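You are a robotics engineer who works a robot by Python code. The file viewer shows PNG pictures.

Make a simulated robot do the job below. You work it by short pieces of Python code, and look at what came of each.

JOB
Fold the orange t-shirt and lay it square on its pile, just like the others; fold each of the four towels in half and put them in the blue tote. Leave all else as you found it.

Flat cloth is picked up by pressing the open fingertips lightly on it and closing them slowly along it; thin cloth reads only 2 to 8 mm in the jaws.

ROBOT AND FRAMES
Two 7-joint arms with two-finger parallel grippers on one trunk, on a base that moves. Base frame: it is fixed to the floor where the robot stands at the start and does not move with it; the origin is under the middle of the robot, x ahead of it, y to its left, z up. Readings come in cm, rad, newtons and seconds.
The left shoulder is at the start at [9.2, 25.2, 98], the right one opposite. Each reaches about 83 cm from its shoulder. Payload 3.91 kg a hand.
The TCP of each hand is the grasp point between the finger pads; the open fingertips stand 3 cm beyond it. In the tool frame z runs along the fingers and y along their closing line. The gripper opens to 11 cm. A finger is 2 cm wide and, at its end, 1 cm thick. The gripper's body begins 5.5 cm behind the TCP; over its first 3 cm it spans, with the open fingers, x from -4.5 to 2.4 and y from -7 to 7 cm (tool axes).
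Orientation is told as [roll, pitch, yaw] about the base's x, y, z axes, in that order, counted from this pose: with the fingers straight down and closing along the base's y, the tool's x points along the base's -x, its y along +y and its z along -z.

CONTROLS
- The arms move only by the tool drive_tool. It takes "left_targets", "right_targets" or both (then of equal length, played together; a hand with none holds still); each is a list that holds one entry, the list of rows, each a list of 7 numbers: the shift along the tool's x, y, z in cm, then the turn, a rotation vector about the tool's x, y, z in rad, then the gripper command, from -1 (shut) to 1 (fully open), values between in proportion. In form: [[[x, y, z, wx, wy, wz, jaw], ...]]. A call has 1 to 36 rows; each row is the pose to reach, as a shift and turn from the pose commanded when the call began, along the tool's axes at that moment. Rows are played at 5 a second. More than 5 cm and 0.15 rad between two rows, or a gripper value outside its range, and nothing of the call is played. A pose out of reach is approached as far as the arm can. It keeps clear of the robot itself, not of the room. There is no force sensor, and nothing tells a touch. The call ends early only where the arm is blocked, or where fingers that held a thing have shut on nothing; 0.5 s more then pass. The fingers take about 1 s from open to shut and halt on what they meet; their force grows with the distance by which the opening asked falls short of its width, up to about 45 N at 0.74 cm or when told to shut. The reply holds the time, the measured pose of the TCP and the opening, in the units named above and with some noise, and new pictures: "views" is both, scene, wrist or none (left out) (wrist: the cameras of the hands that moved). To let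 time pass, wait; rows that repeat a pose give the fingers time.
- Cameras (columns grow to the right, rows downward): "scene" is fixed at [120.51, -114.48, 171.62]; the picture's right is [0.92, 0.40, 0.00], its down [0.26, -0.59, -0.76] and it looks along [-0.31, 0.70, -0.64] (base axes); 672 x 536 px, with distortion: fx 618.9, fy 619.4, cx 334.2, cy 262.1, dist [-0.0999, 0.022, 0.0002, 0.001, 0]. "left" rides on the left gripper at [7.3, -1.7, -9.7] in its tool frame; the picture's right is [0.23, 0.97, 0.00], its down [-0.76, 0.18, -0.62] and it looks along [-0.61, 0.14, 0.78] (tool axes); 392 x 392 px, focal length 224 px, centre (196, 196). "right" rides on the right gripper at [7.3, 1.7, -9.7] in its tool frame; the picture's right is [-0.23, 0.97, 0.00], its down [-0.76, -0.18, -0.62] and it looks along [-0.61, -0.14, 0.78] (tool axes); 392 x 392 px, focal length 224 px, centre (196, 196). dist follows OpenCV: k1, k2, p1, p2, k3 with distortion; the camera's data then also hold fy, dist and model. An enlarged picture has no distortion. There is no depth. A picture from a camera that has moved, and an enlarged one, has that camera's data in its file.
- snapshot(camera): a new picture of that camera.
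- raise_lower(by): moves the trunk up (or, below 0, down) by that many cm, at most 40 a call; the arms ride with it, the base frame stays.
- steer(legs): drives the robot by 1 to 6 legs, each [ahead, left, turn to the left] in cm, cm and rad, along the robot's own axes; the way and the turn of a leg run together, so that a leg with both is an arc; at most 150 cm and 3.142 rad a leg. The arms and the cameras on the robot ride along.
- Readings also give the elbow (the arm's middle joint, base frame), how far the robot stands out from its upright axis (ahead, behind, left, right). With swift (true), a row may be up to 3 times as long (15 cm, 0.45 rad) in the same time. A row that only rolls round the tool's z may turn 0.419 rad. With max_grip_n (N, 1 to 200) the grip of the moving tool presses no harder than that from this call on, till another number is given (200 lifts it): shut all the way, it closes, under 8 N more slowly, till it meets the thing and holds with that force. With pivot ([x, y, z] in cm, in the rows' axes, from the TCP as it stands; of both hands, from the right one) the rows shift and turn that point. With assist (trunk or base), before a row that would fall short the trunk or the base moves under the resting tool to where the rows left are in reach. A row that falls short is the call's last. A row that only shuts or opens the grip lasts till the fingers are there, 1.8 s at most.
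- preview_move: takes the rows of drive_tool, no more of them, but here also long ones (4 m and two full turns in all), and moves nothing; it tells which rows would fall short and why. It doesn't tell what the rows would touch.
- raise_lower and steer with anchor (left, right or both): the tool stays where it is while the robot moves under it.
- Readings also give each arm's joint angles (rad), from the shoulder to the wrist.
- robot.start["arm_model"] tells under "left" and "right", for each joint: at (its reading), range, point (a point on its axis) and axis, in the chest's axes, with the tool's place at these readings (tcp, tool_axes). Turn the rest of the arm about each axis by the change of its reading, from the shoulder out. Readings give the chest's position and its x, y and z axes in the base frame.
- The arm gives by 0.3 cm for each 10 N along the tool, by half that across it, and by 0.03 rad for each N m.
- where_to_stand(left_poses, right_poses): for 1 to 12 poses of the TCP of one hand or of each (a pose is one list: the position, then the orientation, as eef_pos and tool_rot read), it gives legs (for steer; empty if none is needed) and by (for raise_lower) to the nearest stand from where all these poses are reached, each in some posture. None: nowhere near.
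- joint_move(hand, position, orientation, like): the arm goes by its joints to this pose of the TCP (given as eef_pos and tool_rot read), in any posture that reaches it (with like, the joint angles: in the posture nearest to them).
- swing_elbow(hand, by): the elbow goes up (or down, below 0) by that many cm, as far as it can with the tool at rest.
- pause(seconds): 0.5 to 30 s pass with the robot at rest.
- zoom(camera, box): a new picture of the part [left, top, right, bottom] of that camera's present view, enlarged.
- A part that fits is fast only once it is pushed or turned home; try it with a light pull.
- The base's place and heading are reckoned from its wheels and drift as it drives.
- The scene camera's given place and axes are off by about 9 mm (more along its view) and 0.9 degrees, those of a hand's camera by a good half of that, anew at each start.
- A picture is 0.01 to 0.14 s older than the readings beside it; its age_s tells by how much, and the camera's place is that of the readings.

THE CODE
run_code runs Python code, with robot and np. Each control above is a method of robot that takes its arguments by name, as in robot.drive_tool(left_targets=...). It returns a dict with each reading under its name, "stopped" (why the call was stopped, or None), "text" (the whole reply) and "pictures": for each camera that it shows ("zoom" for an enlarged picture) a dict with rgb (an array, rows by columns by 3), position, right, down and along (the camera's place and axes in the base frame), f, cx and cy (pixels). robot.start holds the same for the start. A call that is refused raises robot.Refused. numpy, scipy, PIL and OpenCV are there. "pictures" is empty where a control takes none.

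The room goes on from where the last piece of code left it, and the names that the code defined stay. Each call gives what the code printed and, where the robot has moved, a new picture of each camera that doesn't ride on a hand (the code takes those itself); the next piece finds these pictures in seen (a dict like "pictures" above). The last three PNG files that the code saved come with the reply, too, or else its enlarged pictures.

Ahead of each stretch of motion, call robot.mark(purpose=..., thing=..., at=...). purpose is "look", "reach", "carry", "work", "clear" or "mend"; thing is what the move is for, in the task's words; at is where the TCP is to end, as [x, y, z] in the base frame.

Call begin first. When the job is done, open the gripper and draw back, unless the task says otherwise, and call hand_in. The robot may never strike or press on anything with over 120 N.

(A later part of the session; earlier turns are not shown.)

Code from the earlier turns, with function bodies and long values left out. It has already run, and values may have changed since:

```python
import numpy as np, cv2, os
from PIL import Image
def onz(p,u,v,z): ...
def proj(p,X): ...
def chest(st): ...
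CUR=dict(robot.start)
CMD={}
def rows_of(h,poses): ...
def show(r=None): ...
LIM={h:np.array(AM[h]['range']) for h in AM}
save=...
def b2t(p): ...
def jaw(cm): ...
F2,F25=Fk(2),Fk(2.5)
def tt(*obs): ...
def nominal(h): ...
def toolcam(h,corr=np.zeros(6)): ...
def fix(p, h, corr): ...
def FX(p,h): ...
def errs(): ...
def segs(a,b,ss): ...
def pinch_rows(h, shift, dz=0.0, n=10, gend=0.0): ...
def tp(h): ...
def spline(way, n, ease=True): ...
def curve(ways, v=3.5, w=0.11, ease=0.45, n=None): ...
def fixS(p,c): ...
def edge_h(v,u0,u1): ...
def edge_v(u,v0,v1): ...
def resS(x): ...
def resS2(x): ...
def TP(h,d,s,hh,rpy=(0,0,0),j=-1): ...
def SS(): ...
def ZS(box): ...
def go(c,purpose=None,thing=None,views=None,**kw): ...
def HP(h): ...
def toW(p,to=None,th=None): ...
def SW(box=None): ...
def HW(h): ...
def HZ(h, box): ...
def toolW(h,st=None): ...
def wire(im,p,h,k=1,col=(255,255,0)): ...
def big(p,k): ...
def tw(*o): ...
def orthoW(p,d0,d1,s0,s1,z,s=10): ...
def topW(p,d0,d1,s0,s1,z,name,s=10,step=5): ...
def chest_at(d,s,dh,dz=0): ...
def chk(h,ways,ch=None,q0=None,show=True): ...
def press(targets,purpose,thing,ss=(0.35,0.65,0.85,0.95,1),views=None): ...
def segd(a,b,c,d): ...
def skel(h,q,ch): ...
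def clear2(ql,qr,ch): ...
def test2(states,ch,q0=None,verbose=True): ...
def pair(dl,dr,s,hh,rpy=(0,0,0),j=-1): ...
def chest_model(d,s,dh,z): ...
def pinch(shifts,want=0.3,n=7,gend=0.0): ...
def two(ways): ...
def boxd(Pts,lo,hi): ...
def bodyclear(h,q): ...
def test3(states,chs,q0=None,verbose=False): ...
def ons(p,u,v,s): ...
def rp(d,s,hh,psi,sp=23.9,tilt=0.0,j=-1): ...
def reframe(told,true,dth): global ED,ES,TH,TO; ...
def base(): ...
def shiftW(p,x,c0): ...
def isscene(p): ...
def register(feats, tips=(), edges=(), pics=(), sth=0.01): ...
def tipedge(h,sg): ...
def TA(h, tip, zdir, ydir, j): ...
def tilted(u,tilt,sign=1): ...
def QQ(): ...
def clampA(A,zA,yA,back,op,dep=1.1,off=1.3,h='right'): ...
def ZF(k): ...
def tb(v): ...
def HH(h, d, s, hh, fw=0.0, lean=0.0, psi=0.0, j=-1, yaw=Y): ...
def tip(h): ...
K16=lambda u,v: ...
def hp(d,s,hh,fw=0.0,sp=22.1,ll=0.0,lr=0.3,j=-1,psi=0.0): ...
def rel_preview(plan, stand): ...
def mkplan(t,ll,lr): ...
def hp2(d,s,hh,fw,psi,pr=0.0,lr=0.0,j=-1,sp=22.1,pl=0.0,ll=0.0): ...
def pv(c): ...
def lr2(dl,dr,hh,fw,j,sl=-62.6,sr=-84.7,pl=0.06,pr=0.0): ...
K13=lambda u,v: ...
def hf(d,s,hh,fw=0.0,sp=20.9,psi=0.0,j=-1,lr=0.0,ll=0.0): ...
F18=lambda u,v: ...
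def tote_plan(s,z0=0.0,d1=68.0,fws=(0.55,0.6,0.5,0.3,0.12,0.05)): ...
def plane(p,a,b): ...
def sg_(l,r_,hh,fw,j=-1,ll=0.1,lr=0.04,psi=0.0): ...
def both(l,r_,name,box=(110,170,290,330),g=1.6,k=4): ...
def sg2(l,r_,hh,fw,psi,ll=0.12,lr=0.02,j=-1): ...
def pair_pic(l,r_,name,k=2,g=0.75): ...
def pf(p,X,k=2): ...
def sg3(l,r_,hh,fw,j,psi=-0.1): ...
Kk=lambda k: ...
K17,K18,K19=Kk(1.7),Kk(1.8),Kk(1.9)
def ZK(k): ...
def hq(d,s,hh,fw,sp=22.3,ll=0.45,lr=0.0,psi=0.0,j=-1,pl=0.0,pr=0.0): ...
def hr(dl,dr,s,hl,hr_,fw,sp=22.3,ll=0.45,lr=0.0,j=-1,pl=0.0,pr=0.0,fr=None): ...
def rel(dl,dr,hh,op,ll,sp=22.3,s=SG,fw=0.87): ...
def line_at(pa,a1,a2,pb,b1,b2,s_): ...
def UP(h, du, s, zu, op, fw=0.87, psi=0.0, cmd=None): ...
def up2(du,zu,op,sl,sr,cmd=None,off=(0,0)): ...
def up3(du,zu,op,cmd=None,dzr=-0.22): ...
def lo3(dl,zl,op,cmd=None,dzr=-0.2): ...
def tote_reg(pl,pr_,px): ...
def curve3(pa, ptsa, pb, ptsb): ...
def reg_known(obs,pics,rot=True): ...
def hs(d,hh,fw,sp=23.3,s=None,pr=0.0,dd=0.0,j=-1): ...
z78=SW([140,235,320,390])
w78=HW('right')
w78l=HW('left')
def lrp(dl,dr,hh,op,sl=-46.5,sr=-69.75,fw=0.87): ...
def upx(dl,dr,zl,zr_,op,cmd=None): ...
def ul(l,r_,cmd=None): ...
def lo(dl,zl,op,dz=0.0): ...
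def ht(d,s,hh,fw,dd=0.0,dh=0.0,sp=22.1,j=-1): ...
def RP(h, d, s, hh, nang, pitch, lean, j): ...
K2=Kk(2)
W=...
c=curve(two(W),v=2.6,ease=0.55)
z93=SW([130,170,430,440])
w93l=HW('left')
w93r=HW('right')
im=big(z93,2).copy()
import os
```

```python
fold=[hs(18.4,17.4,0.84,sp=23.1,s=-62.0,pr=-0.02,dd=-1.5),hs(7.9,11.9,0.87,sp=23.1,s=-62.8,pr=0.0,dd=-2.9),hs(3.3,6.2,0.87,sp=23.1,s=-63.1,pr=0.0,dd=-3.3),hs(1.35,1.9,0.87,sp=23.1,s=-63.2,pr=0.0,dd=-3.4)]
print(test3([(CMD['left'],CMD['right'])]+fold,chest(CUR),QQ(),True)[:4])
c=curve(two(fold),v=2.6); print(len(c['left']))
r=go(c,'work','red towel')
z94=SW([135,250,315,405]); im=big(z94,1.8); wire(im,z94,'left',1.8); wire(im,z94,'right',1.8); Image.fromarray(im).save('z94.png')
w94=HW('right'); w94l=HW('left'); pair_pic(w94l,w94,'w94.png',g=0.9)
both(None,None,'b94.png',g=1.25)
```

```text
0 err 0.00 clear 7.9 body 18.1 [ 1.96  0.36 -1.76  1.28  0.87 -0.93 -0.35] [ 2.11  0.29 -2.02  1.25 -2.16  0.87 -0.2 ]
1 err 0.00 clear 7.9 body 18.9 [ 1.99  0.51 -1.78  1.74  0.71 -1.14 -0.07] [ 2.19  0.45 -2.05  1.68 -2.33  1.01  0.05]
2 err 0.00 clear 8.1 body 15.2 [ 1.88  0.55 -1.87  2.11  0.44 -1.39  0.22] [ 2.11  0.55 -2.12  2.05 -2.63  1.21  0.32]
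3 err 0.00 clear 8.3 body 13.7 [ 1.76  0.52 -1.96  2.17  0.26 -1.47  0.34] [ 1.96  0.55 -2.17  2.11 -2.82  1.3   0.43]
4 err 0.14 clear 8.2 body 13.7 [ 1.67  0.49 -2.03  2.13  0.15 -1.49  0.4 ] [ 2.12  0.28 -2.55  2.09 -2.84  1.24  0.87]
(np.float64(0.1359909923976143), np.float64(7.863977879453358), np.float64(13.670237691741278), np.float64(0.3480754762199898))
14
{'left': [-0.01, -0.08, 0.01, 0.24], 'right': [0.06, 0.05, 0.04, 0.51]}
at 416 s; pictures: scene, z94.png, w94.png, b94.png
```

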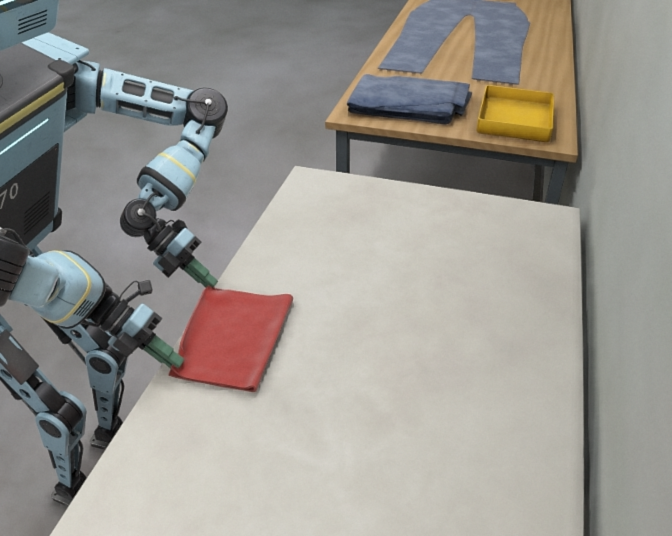

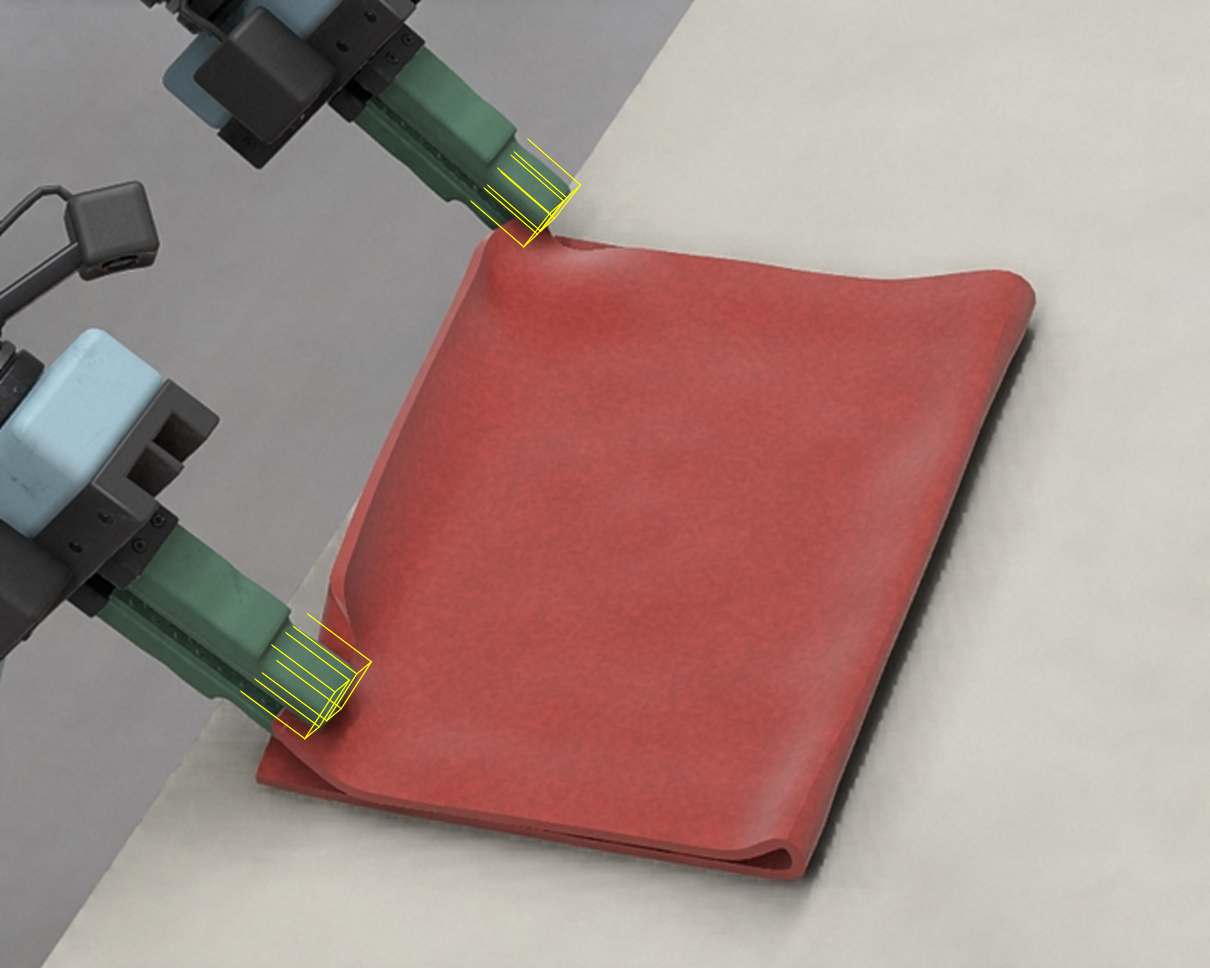

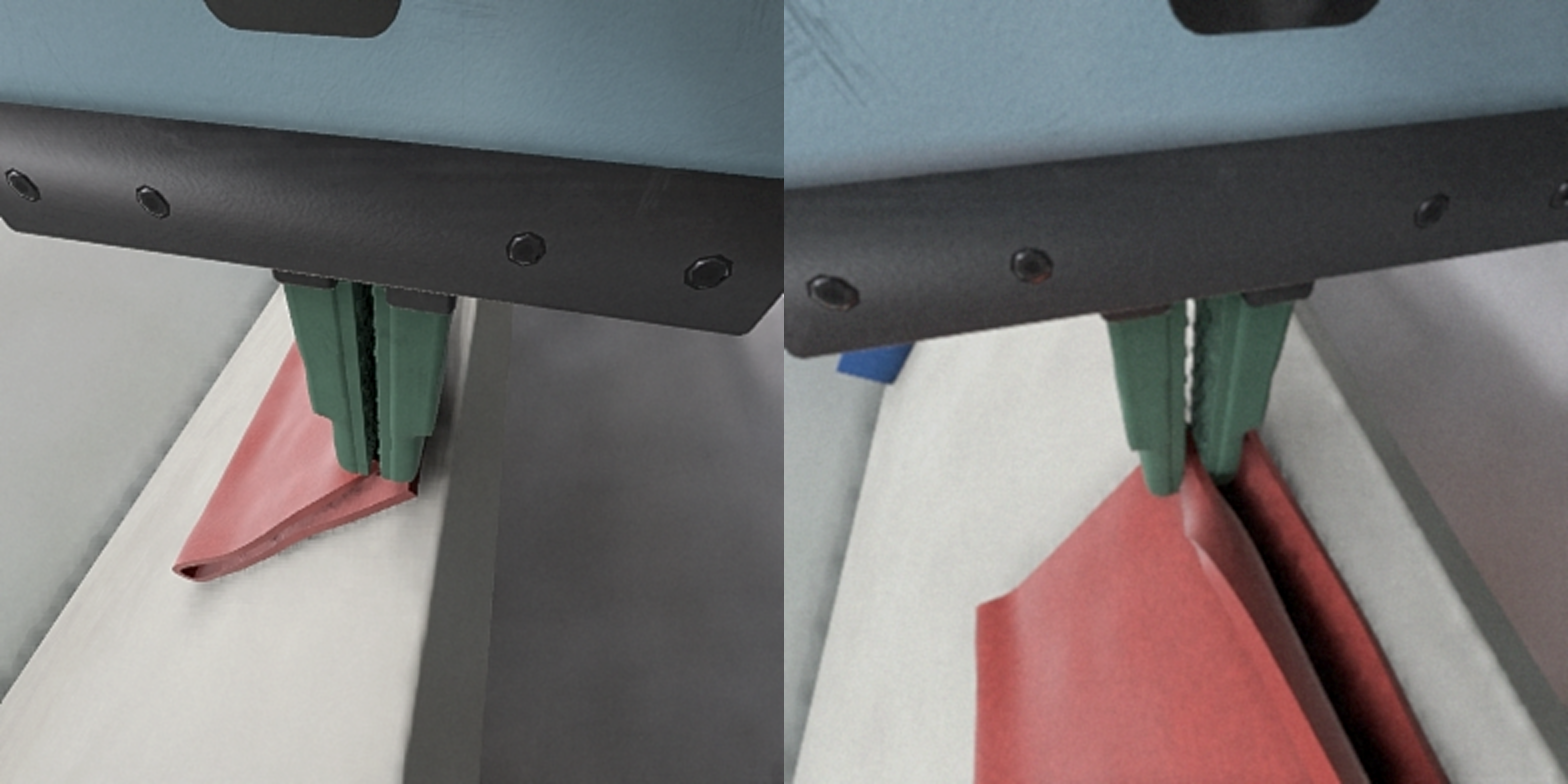

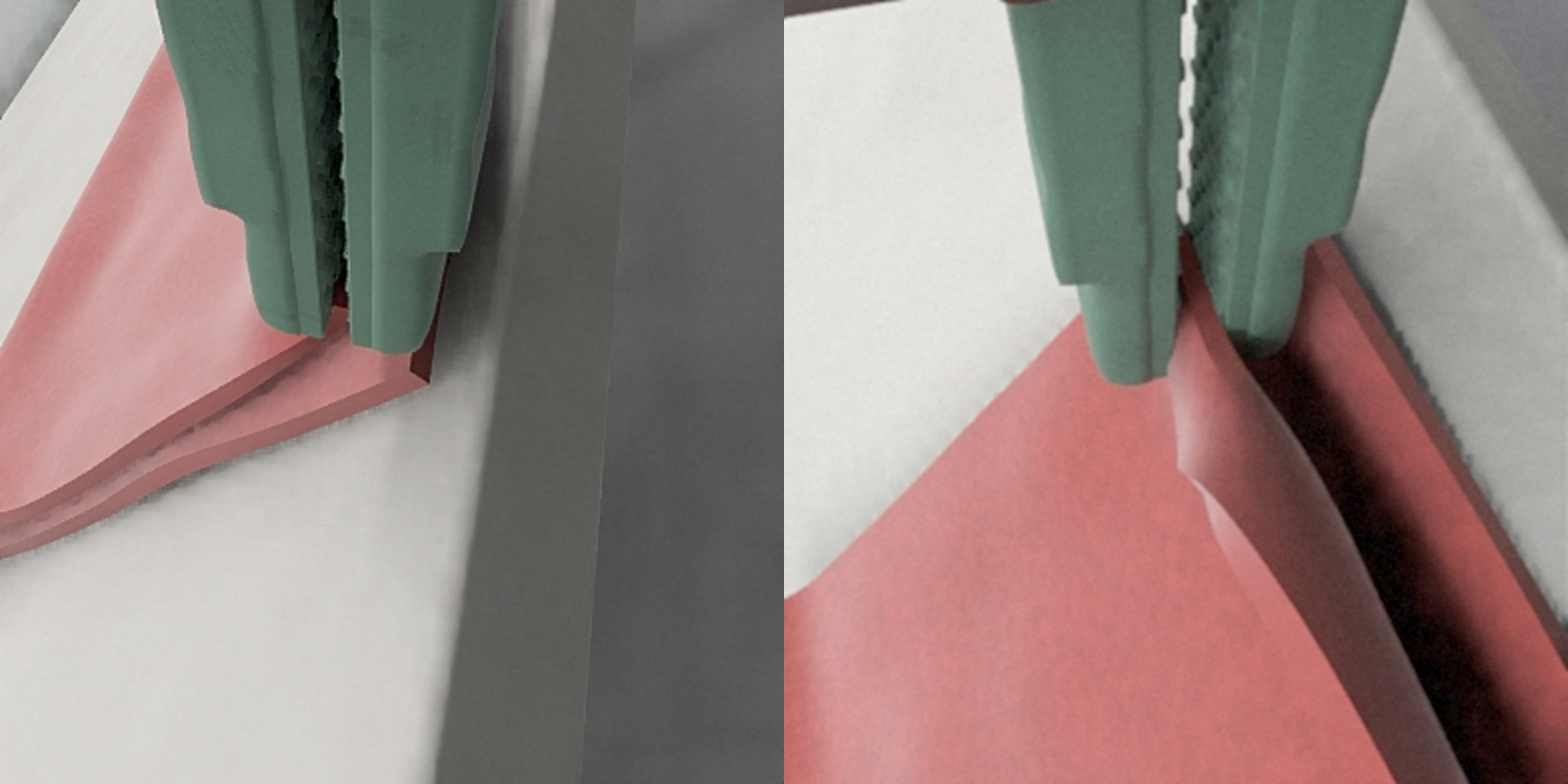

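```python
print(tip('left'),tip('right'))
print('L bottom',onz(w94l,*F2(417,497),80.15),onz(w94l,*F2(409,491),80.5),'table',onz(w94l,*F2(446,480),80.1),onz(w94l,*F2(404,775),80.1))
print('R bottom',onz(w94,*F2(1250-784,432),80.7),onz(w94,*F2(1360-784,615),80.7),onz(w94,*F2(1435-784,775),80.7),'table',onz(w94,*F2(1300-784,325),80.35),onz(w94,*F2(1420-784,535),80.35),onz(w94,*F2(1560-784,775),80.35))
print('R side',onz(w94,*F2(1140-784,467),81.2),onz(w94,*F2(1015-784,592),81.2),onz(w94,*F2(977-784,605),81.8),'L side',onz(w94l,*F2(300,535),80.6),onz(w94l,*F2(200,580),80.2))
print('scene',onz(z94,*K18(258,778),80.4))
show()
```

```text
[ -0.35 -51.65  82.05] [  3.05 -74.75  82.1 ]
L bottom [ -0.69 -50.85  80.15] [ -0.67 -50.88  80.5 ] table [ -1.86 -51.15  80.1 ] [ -2.06 -44.13  80.1 ]
R bottom [  1.32 -75.06  80.7 ] [  0.44 -69.32  80.7 ] [  0.38 -66.45  80.7 ] table [ -1.66 -77.35  80.35] [ -1.57 -70.36  80.35] [ -1.55 -66.14  80.35]
R side [  6.11 -76.48  81.2 ] [ 16.72 -75.61  81.2 ] [ 19.83 -76.06  81.8 ] L side [  5.75 -50.57  80.6 ] [ 17.52 -50.24  80.2 ]
scene [  1.18 -76.96  80.4 ]
left [ 53.88 -30.82  83.99] [ 0.87 -0.04 -1.48] gap 0.24 err [ 0.   -0.08  0.01] q [ 1.65  0.49 -2.02  2.12  0.15 -1.48  0.39] elb [ 39.71  -2.99 107.6 ]
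right [ 60.31 -53.3   84.07] [ 0.87  0.   -1.44] gap 0.51 err [0.05 0.05 0.04] q [ 2.09  0.32 -2.51  2.08 -2.86  1.24  0.82] elb [ 51.82 -74.51 119.7 ]
t 416.2 base [11.14, -45.0, 0.118] chest [13.9, -44.91, 118.78] stopped None
at 416 s; pictures: none, as the robot has not moved
```

```python
def lrp(dl,dr,hh,op,sl=-51.65,sr=-74.75,fw=0.87,ps=-0.02): return (HH('left',dl,sl,hh,fw,0.03,0,jaw(op)),HH('right',dr,sr,hh-0.2,fw,0,ps,jaw(op)))
SL,SR=-52.4,-75.1
ways=[lrp(-0.3,3.1,1.9,0,ps=0),lrp(-0.1,3.3,2.3,1.4),lrp(-0.7,2.6,2.7,2.4,ps=-0.03),lrp(-1.6,1.3,3.2,4.0,-51.9,-74.85,ps=-0.04),
      upx(0.0,2.6,5.2,5.4,5.8),upx(0.9,2.9,5.2,6.0,7.4)]
print([b2t(w[1][0]+3*w[1][1][:,2]).round(1).tolist() for w in ways])
r=go(two(ways),'clear','red towel')
z95=SW([135,250,315,405]); im=big(z95,1.8); Image.fromarray(im).save('z95.png')
w95=HW('right'); w95l=HW('left'); pair_pic(w95l,w95,'w95.png',g=0.9)
```

```text
[[3.1, -74.7, 82.1], [3.3, -74.7, 82.5], [2.6, -74.7, 82.9], [1.3, -74.8, 83.4], [0.7, -75.1, 83.6], [0.5, -75.1, 83.6]]
{'left': [-0.02, -0.05, 0.03, 7.45], 'right': [-0.05, 0.05, 0.0, 7.45]}
at 418 s; pictures: scene, z95.png, w95.png
```

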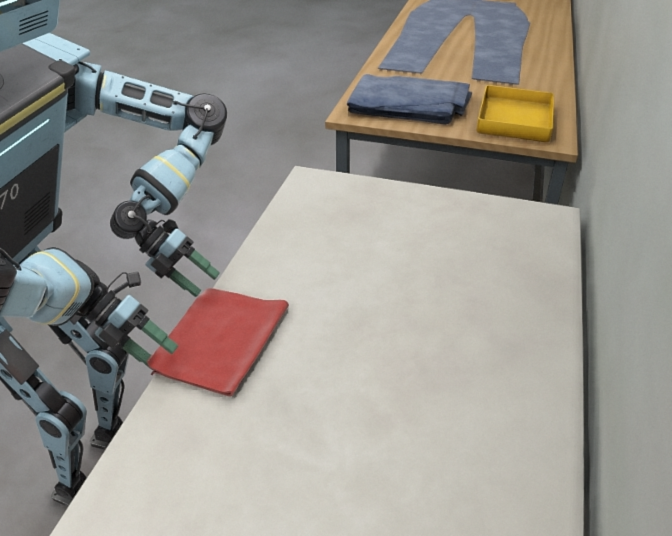

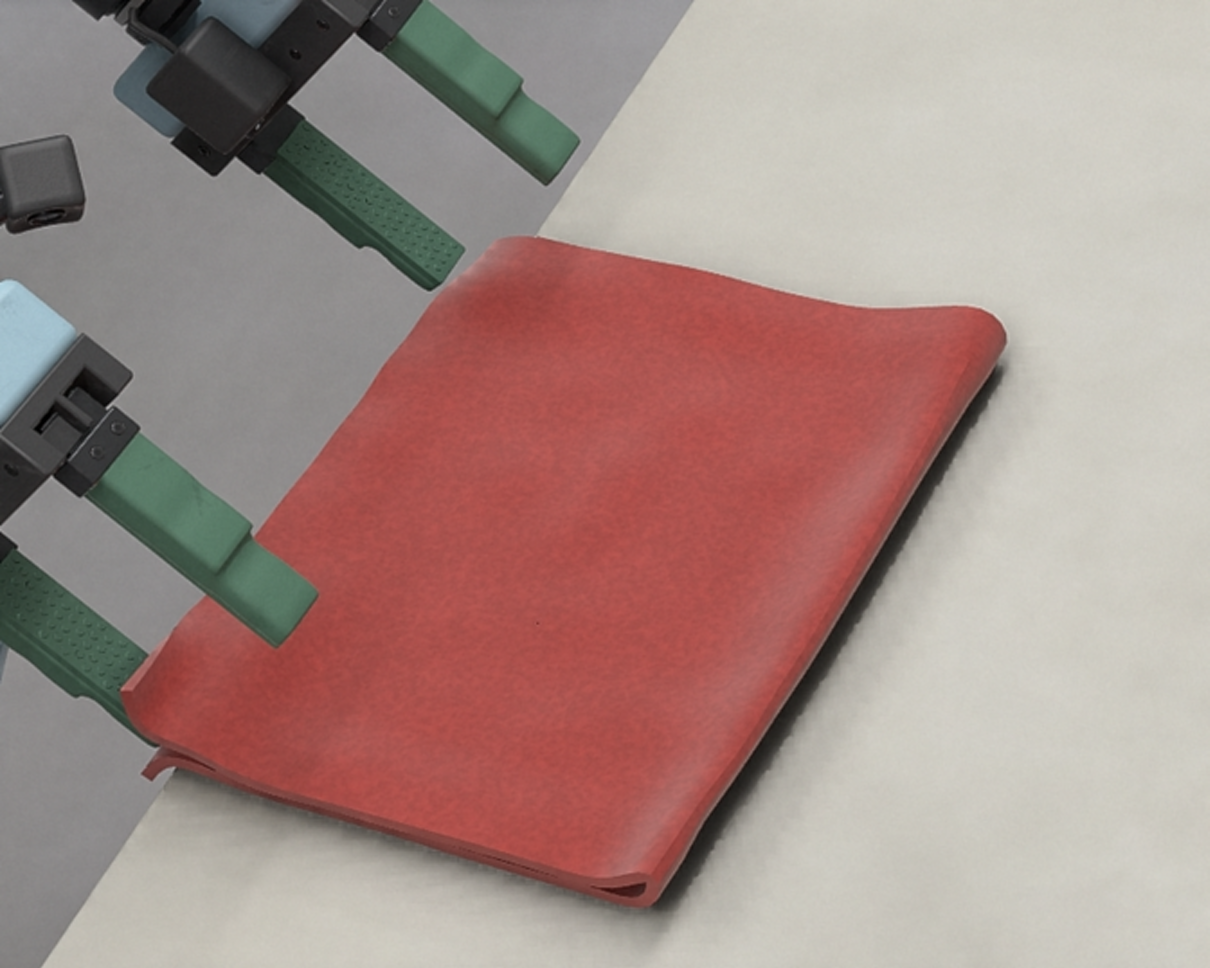

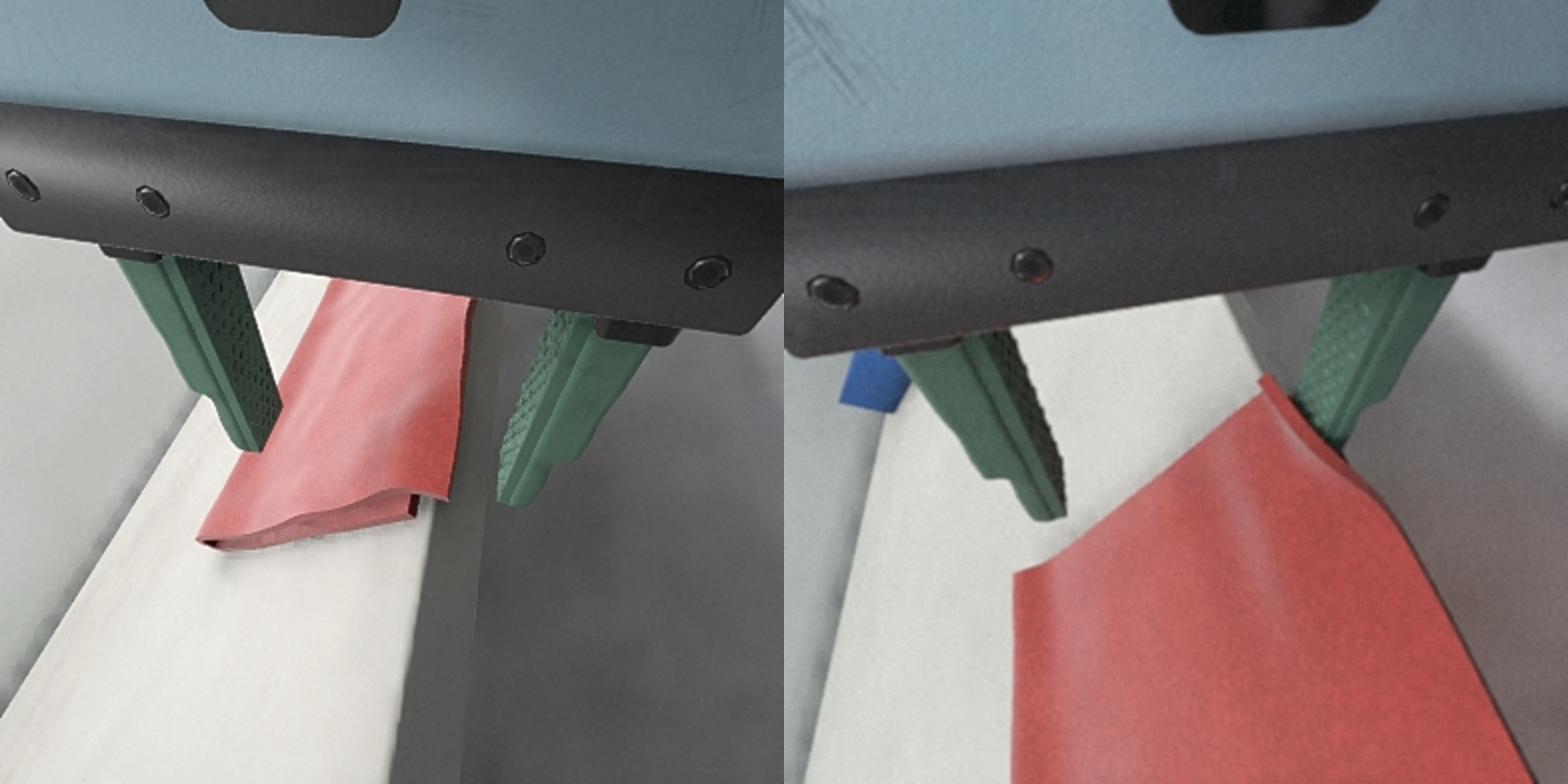

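```python
a=HZ('left',[170,210,270,290]); b=HZ('right',[210,160,310,260])
Image.fromarray(np.hstack([big(a,2)[::-1,::-1],big(b,2)[::-1,::-1]])).save('zh.png')
zs=SW([135,345,185,390]); im=big(zs,1.6).copy(); wire(im,zs,'right',1.6); Image.fromarray(im).save('zr.png')
topW(z95,-8,22,-82,-46,80.9,'top.png',s=30,step=2)
print('L bottom',onz(w95l,*F2(415,518),80.15),onz(w95l,*F2(409,514),80.5),'top',[onz(w95l,*F2(449,499),zz).round(2).tolist() for zz in(80.7,81.2,81.7)],'table',onz(w95l,*F2(434,510),80.1),onz(w95l,*F2(392,775),80.1))
print('fold L',onz(w95l,*F2(196,540),81.2))
print('R',onz(w95,*F2(1015-784,573),81.8),onz(w95,*F2(1200-784,445),81.3),[onz(w95,*F2(1260-784,380),zz).round(2).tolist() for zz in(81.5,82,82.5)],onz(w95,*F2(1440-784,595),80.9),onz(w95,*F2(1530-784,775),80.9),'table',onz(w95,*F2(1225-784,300),80.35),onz(w95,*F2(1255-784,360),80.35))
print(tw((w95,*F2(1260-784,380)),(z95,*K18(124,690))))
```

```text
L bottom [ -1.19 -51.15  80.15] [ -1.29 -51.12  80.5 ] top [[-3.28, -51.12, 80.7], [-3.83, -50.76, 81.2], [-4.38, -50.4, 81.7]] table [ -2.  -51.3  80.1] [ -2.14 -44.73  80.1 ]
fold L [ 20.19 -53.01  81.2 ]
R [ 15.96 -78.23  81.8 ] [  1.43 -76.95  81.3 ] [[-2.09, -77.22, 81.5], [-2.33, -76.81, 82.0], [-2.56, -76.41, 82.5]] [ -3.39 -69.45  80.9 ] [ -3.07 -66.25  80.9 ] table [ -1.81 -82.87  80.35] [ -1.76 -79.06  80.35]
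(array([ -2.91, -76.44,  82.73]), array([0.33, 0.33]))
at 418 s; pictures: zh.png, zr.png, top.png
```

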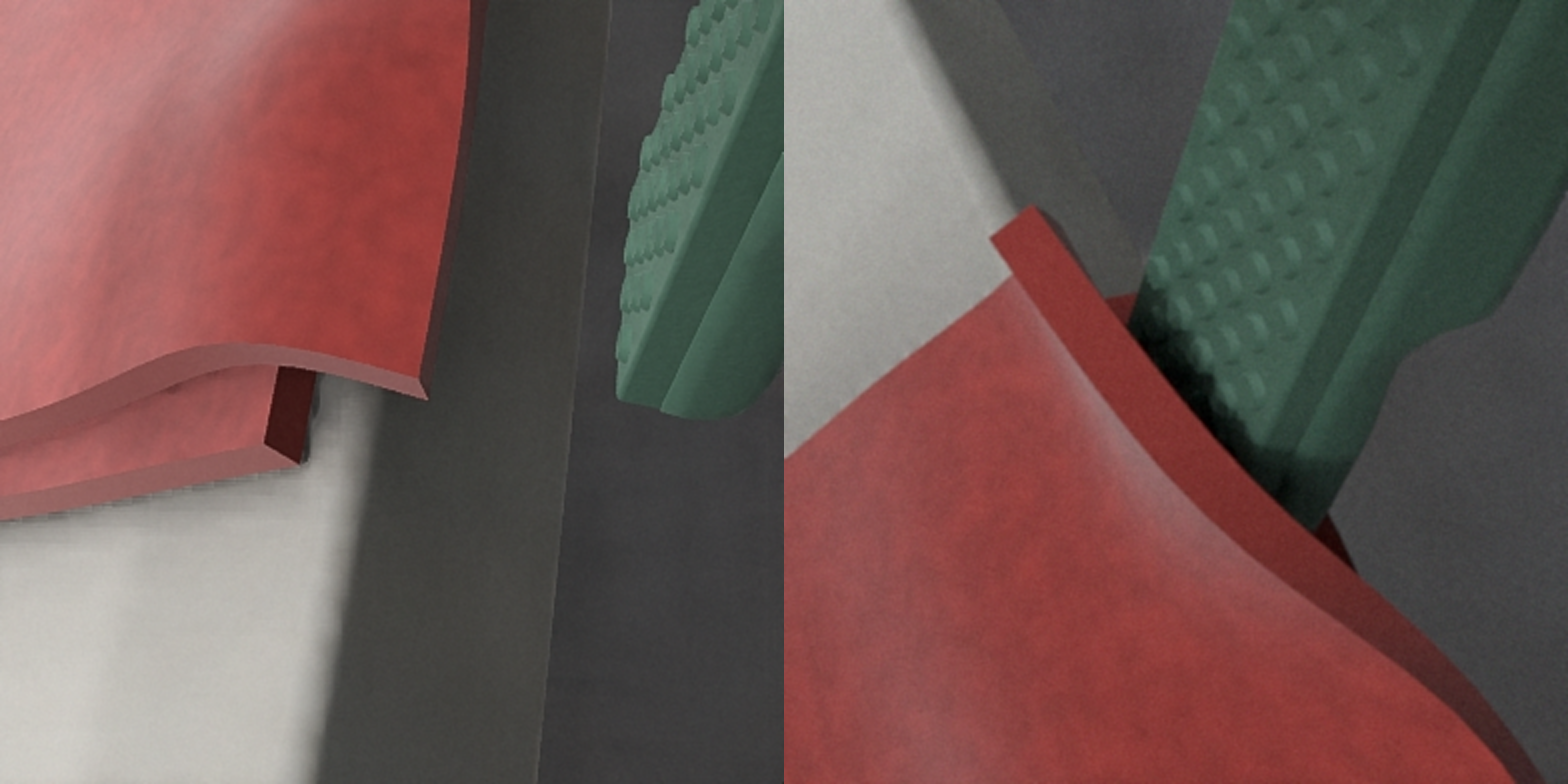

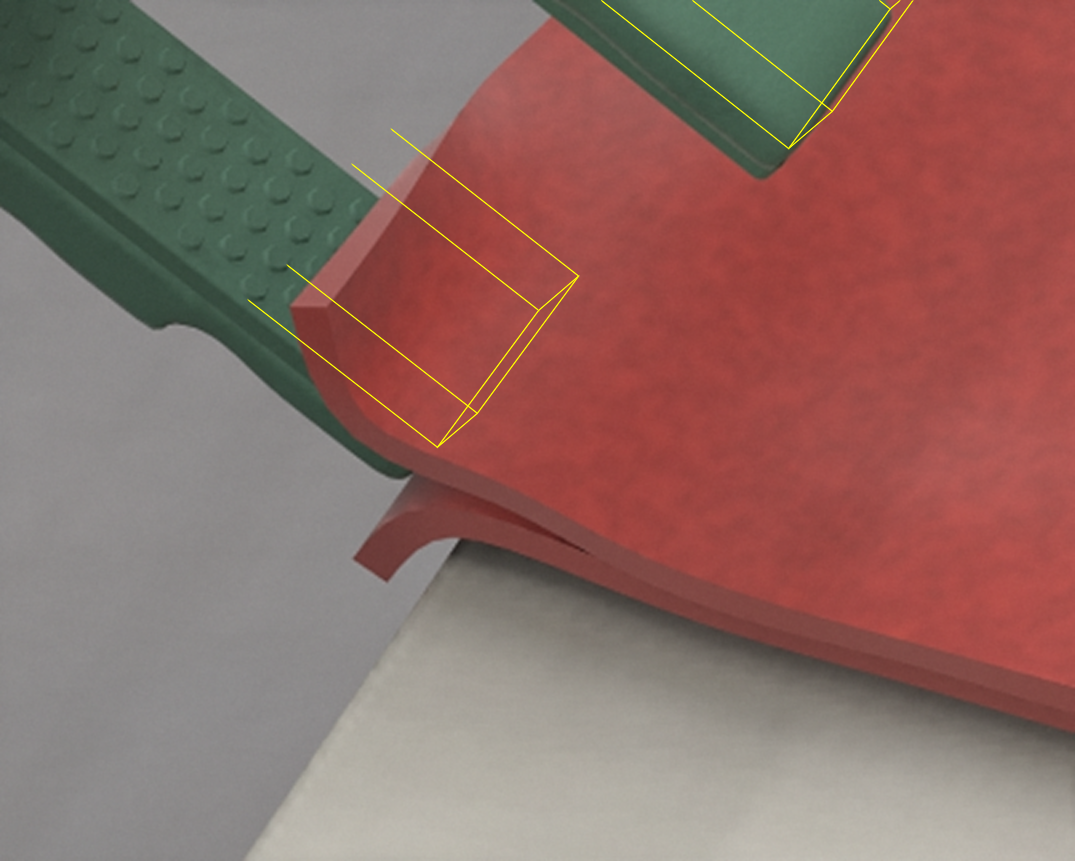

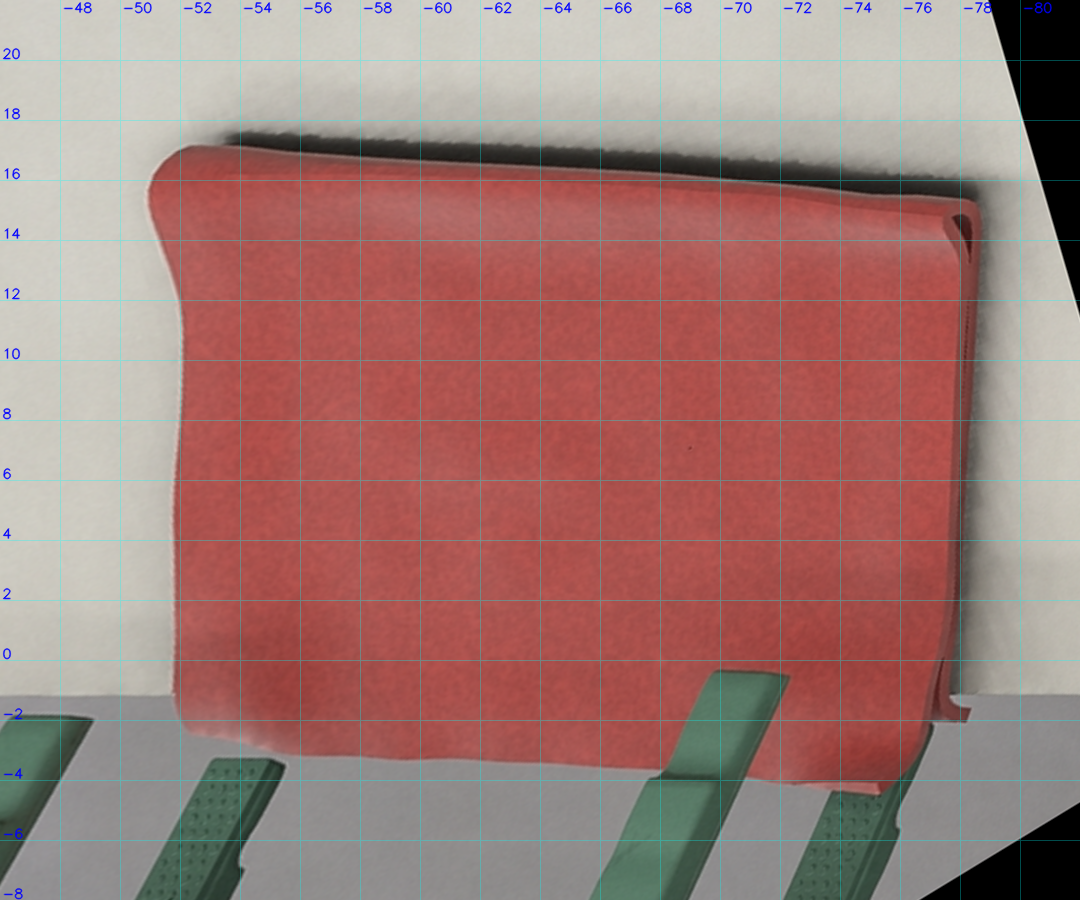

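```python
Image.open('b80.png').save('t1.png'); Image.open('z80.png').save('t2.png')
print('table L',onz(w78l,*F2(497,480),80.1),onz(w78l,*F2(480,770),80.1),'R',onz(w78,*F2(1283-784,480),80.35),onz(w78,*F2(1428-784,775),80.35),'scene corner',onz(z78,*K17(252,679),80.4))
zs2=SW([185,270,235,315]); im=big(zs2,1.6).copy(); wire(im,zs2,'left',1.6)
for zz in (79.8,80.2,80.6,81.0):
    X=onz(w95l,*F2(449,499),zz); q=proj(zs2,X[None])[0]*1.6-0.5; cv2.circle(im,tuple(np.round(q).astype(int).tolist()),3,(255,255,0),-1); print(zz,X)
Image.fromarray(im).save('t3.png')
```

```text
table L [ -2.14 -45.35  80.1 ] [ -2.29 -39.18  80.1 ] R [ -1.95 -68.22  80.35] [ -1.93 -61.35  80.35] scene corner [ -0.66 -70.79  80.4 ]
79.8 [ -2.29 -51.77  79.8 ]
80.2 [ -2.73 -51.48  80.2 ]
80.6 [ -3.17 -51.19  80.6 ]
81.0 [ -3.61 -50.9   81.  ]
at 418 s; pictures: t1.png, t2.png, t3.png
```

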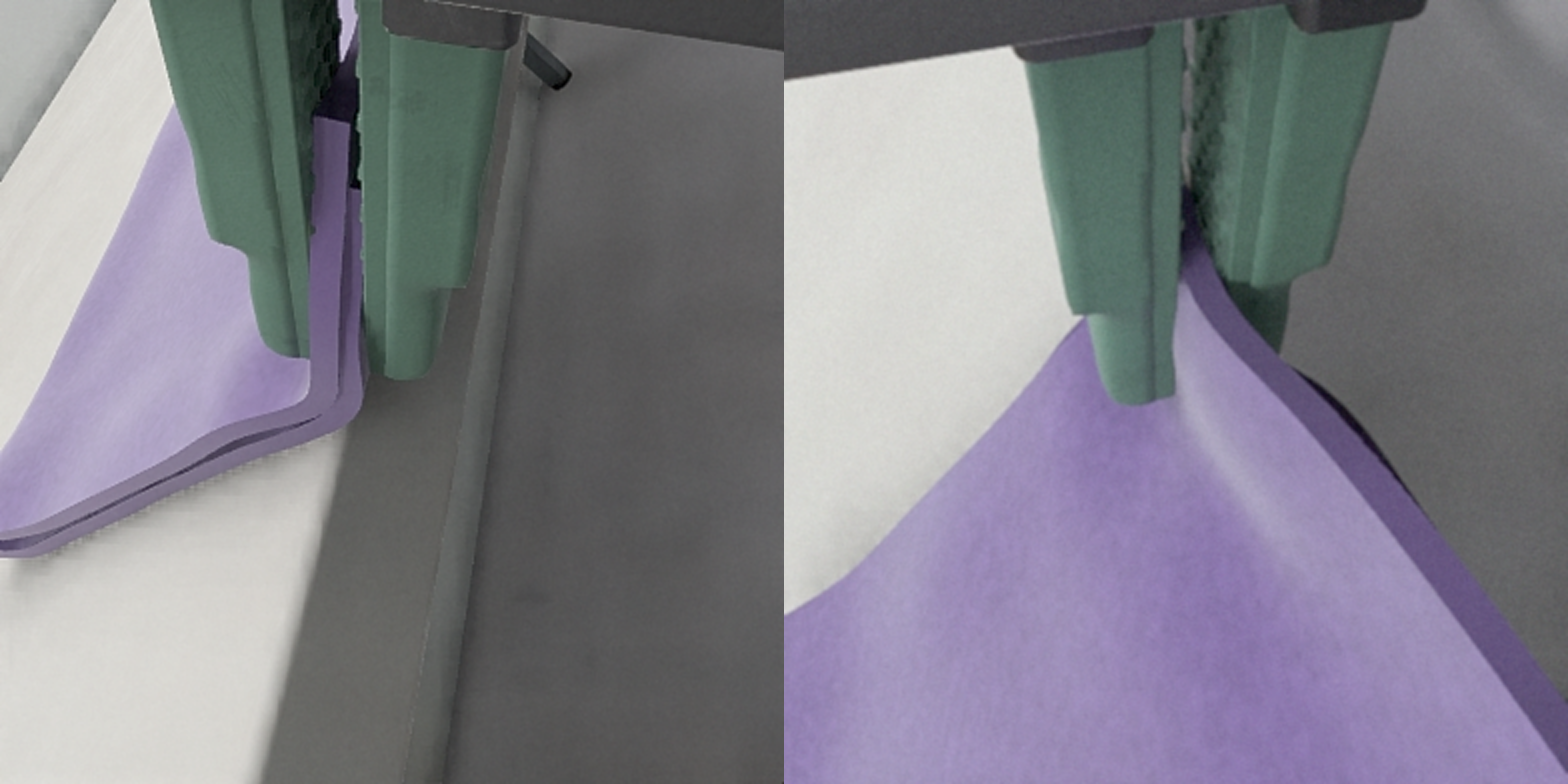

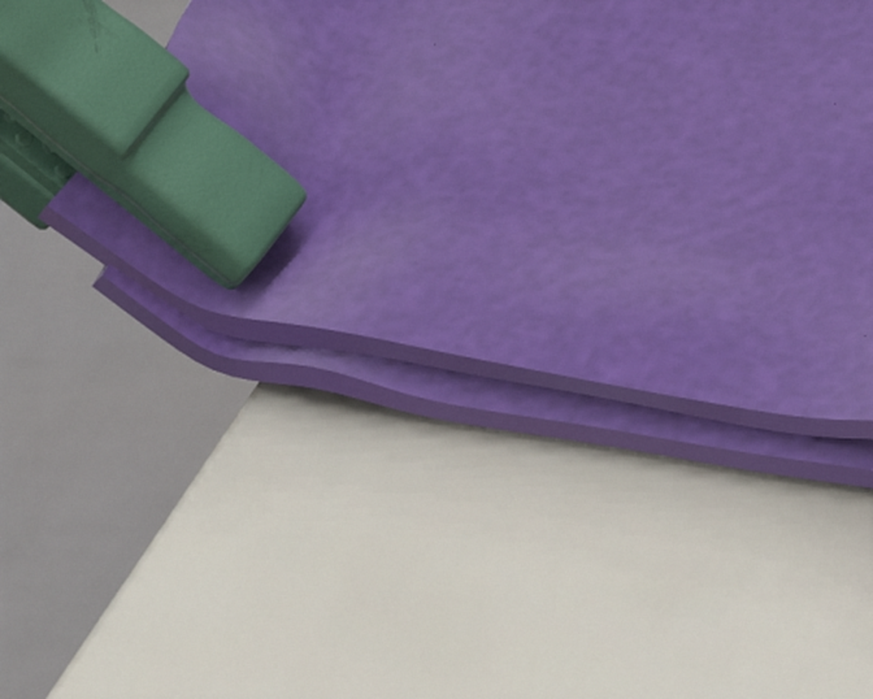

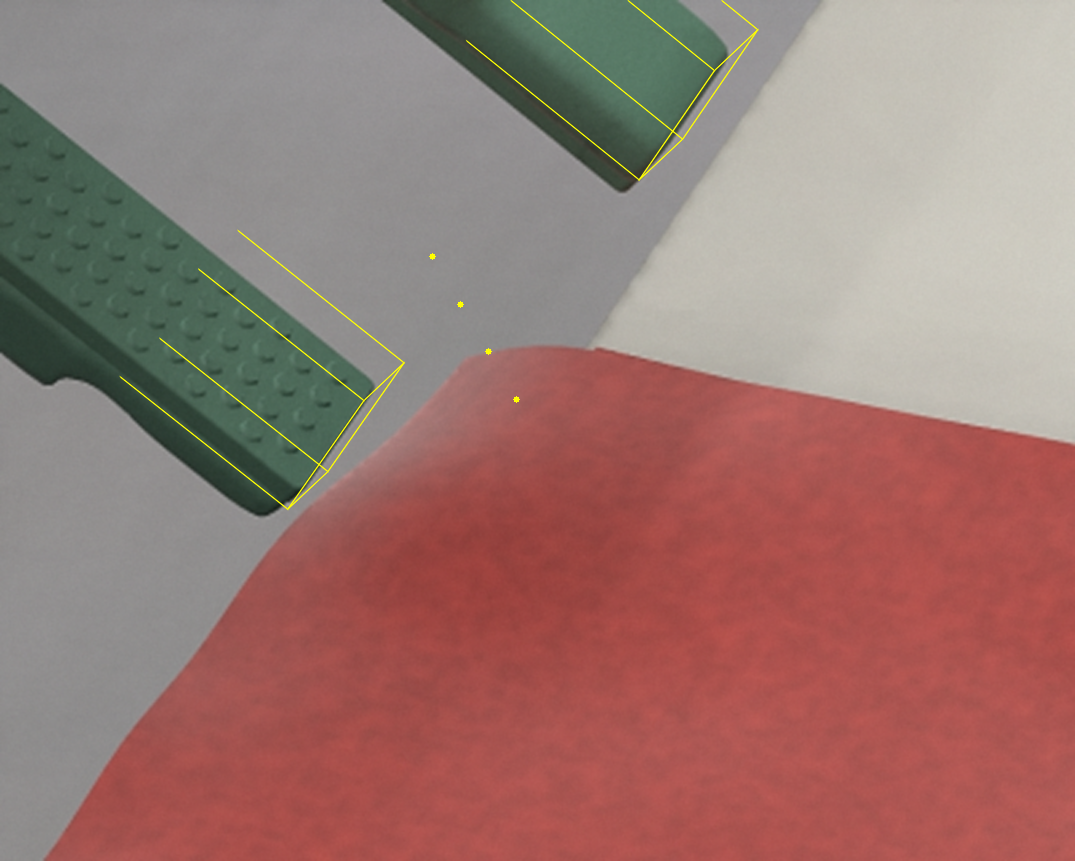

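```python
SL,SR=-52.7,-75.35
Lr=[(1.0,4.8,7.4),(1.1,4.0,7.4),(1.25,3.0,7.4),(1.35,2.0,7.3),(1.35,1.2,7.2),(1.35,0.7,7.0),(1.35,0.45,6.8)]
Rr=[lo(-2.6,1.2,7.4),lo(-3.9,1.7,7.0),lo(-5.0,0.6,6.4),lo(-5.1,-1.4,5.8),lo(-4.3,-2.7,5.5),lo(-3.35,-2.85,4.5),lo(-3.15,-2.92,4.2)]
ways=[ul(a,b) for a,b in zip(Lr,Rr)]
r=go(two(ways),'reach','red towel')
both(None,None,'b96.png',box=(70,150,330,330),g=1.25)
z96=SW([135,250,315,405]); save(z96,'z96.png',1.8,False)
w96=HW('right'); w96l=HW('left')
```

```text
NOT MOVED: right hand would fall short: row 5, 6, 7 (row 5: joint 3, 5 at its end (1 is at the shoulder); short by 1.6 cm and 0.0 rad; another posture of the arm reaches the last pose; with assist the robot looks for a place from which the rows are in reach)
Traceback (most recent call last):
  File "code214", line 6, in <module>
    r=go(two(ways),'reach','red towel')
  File "code27", line 7, in go
    print('NOT MOVED:',r['text']); raise RuntimeError('short')
                                   ^^^^^^^^^^^^^^^^^^^^^^^^^^^
RuntimeError: short
at 418 s; pictures: scene
```

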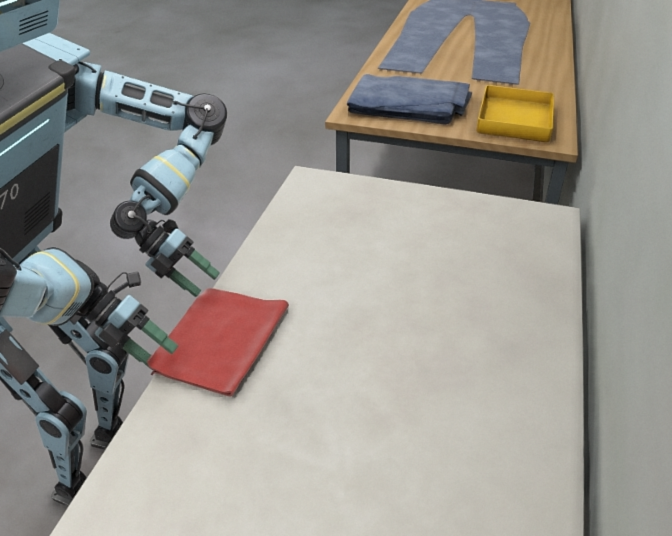

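```python
show(); print(LIM['right'])
def UPr(du,s,zu,op,psi,lean=0.0,fw=0.87,cmd=None):
    c_=np.array([du,s,zu])-op/2*np.array([np.cos(fw)*np.cos(psi),np.cos(fw)*np.sin(psi),np.sin(fw)])
    return HH('right',c_[0],c_[1],c_[2],fw,lean,psi,jaw(op if cmd is None else cmd))
close=[(-3.05,-2.3,4.0),(-2.7,-1.85,3.5),(-2.65,-1.2,2.7),(-2.8,-0.5,1.85),(-2.85,0.1,1.1),(-2.85,0.45,0.55)]
for psi,lean in[(-0.04,0),(-0.08,0),(-0.12,0),(-0.16,0),(-0.2,0),(-0.08,0.05),(-0.08,-0.05)]:
    pts=Rr+[lo(a+0.15,z_,op,-0.15) for a,z_,op in close]
    ps=[UPr(p[0],SR,p[1],p[2],-0.04+(psi+0.04)*min(1,(i+1)/3),lean*min(1,(i+1)/3)) for i,p in enumerate(pts)]
    t_=test3([(CMD['left'],CMD['right'])]+[(CMD['left'],p) for p in ps],chest(CUR),QQ())
    print(psi,lean,robot.preview_move(right_targets=[rows_of('right',ps)])['text'][:130],np.round(t_[:4],2),t_[4]['right'])
```

```text
left [ 52.85 -31.83  84.49] [ 0.87  0.   -1.44] gap 7.45 err [-0.01 -0.05  0.03] q [ 1.64  0.44 -2.    2.14  0.18 -1.59  0.4 ] elb [ 40.5  -4.6 106.9]
right [ 57.73 -53.89  85.51] [ 0.87 -0.   -1.48] gap 7.45 err [-0.05  0.05  0.  ] q [ 2.03  0.41 -2.4   2.19 -2.85  1.39  0.73] elb [ 51.41 -77.2  117.88]
t 417.8 base [11.15, -45.0, 0.12] chest [13.94, -44.88, 118.67] stopped None
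[[-1.15  2.97]
 [-0.4   2.57]
 [-2.57  2.57]
 [ 0.03  2.51]
 [-2.86  2.86]
 [-2.01  2.01]
 [-3.    3.  ]]
-0.04 0 right hand would fall short: row 5, 6, 7, 8, 9 (row 5: joint 3, 5 at its end (1 is at the shoulder); short by 0.9 cm and 0.017 rad [ 1.08  6.58 11.11  0.24] [ 2.05  0.26 -2.55  2.2  -2.84  1.43  0.95]
-0.08 0 every row is in reach [ 0.39  6.49 11.15  0.25] [ 2.04  0.25 -2.55  2.2  -2.84  1.46  0.98]
-0.12 0 every row is in reach [ 0.    6.04 11.21  0.26] [ 1.97  0.32 -2.45  2.19 -2.84  1.51  0.89]
-0.16 0 every row is in reach [ 0.    5.6  11.31  0.26] [ 1.9   0.36 -2.37  2.18 -2.84  1.56  0.83]
-0.2 0 every row is in reach [ 0.    5.18 11.42  0.27] [ 1.87  0.37 -2.32  2.16 -2.83  1.6   0.81]
-0.08 0.05 right hand would fall short: row 4, 5, 6, 7, 8, 9, 10, 11, 12, 13 (row 4: joint 3, 5 at its end (1 is at the shoulder); short by 1 [ 1.48  6.53 11.14  0.23] [ 2.05  0.26 -2.55  2.2  -2.84  1.42  0.97]
-0.08 -0.05 every row is in reach [ 0.    5.85 11.25  0.26] [ 1.93  0.35 -2.4   2.18 -2.84  1.55  0.81]
at 418 s; pictures: scene
```

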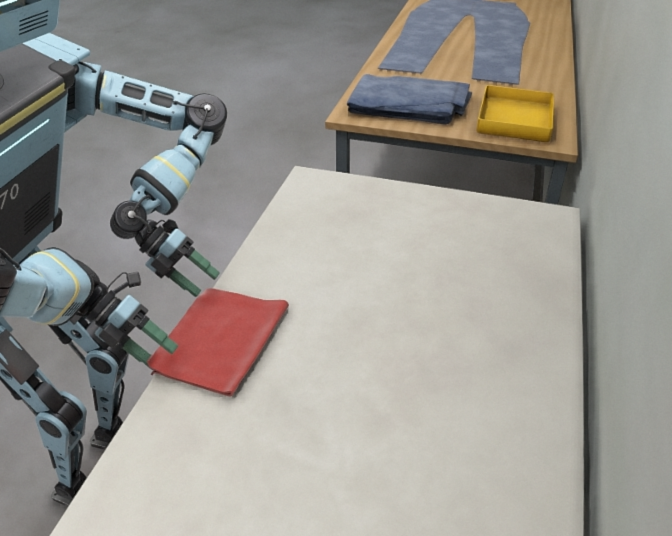

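```python
def ul2(l,r_,psi=-0.12,cmd=None): return (UP('left',l[0],SL,l[1],l[2],cmd=cmd),UPr(r_[0],SR,r_[1],r_[2],psi,cmd=cmd))
ways=[ul2(a,b,-0.04-0.08*min(1,(i+1)/3)) for i,(a,b) in enumerate(zip(Lr,Rr))]
r=go(two(ways),'reach','red towel')
both(None,None,'b96.png',box=(70,150,330,330),g=1.25)
z96=SW([135,250,315,405]); save(z96,'z96.png',1.8,False)
w96=HW('right'); w96l=HW('left')
```

```text
{'left': [-0.1, -0.07, 0.2, 6.87], 'right': [-0.07, 0.08, 0.15, 4.25]}
at 420 s; pictures: scene, b96.png, z96.png
```

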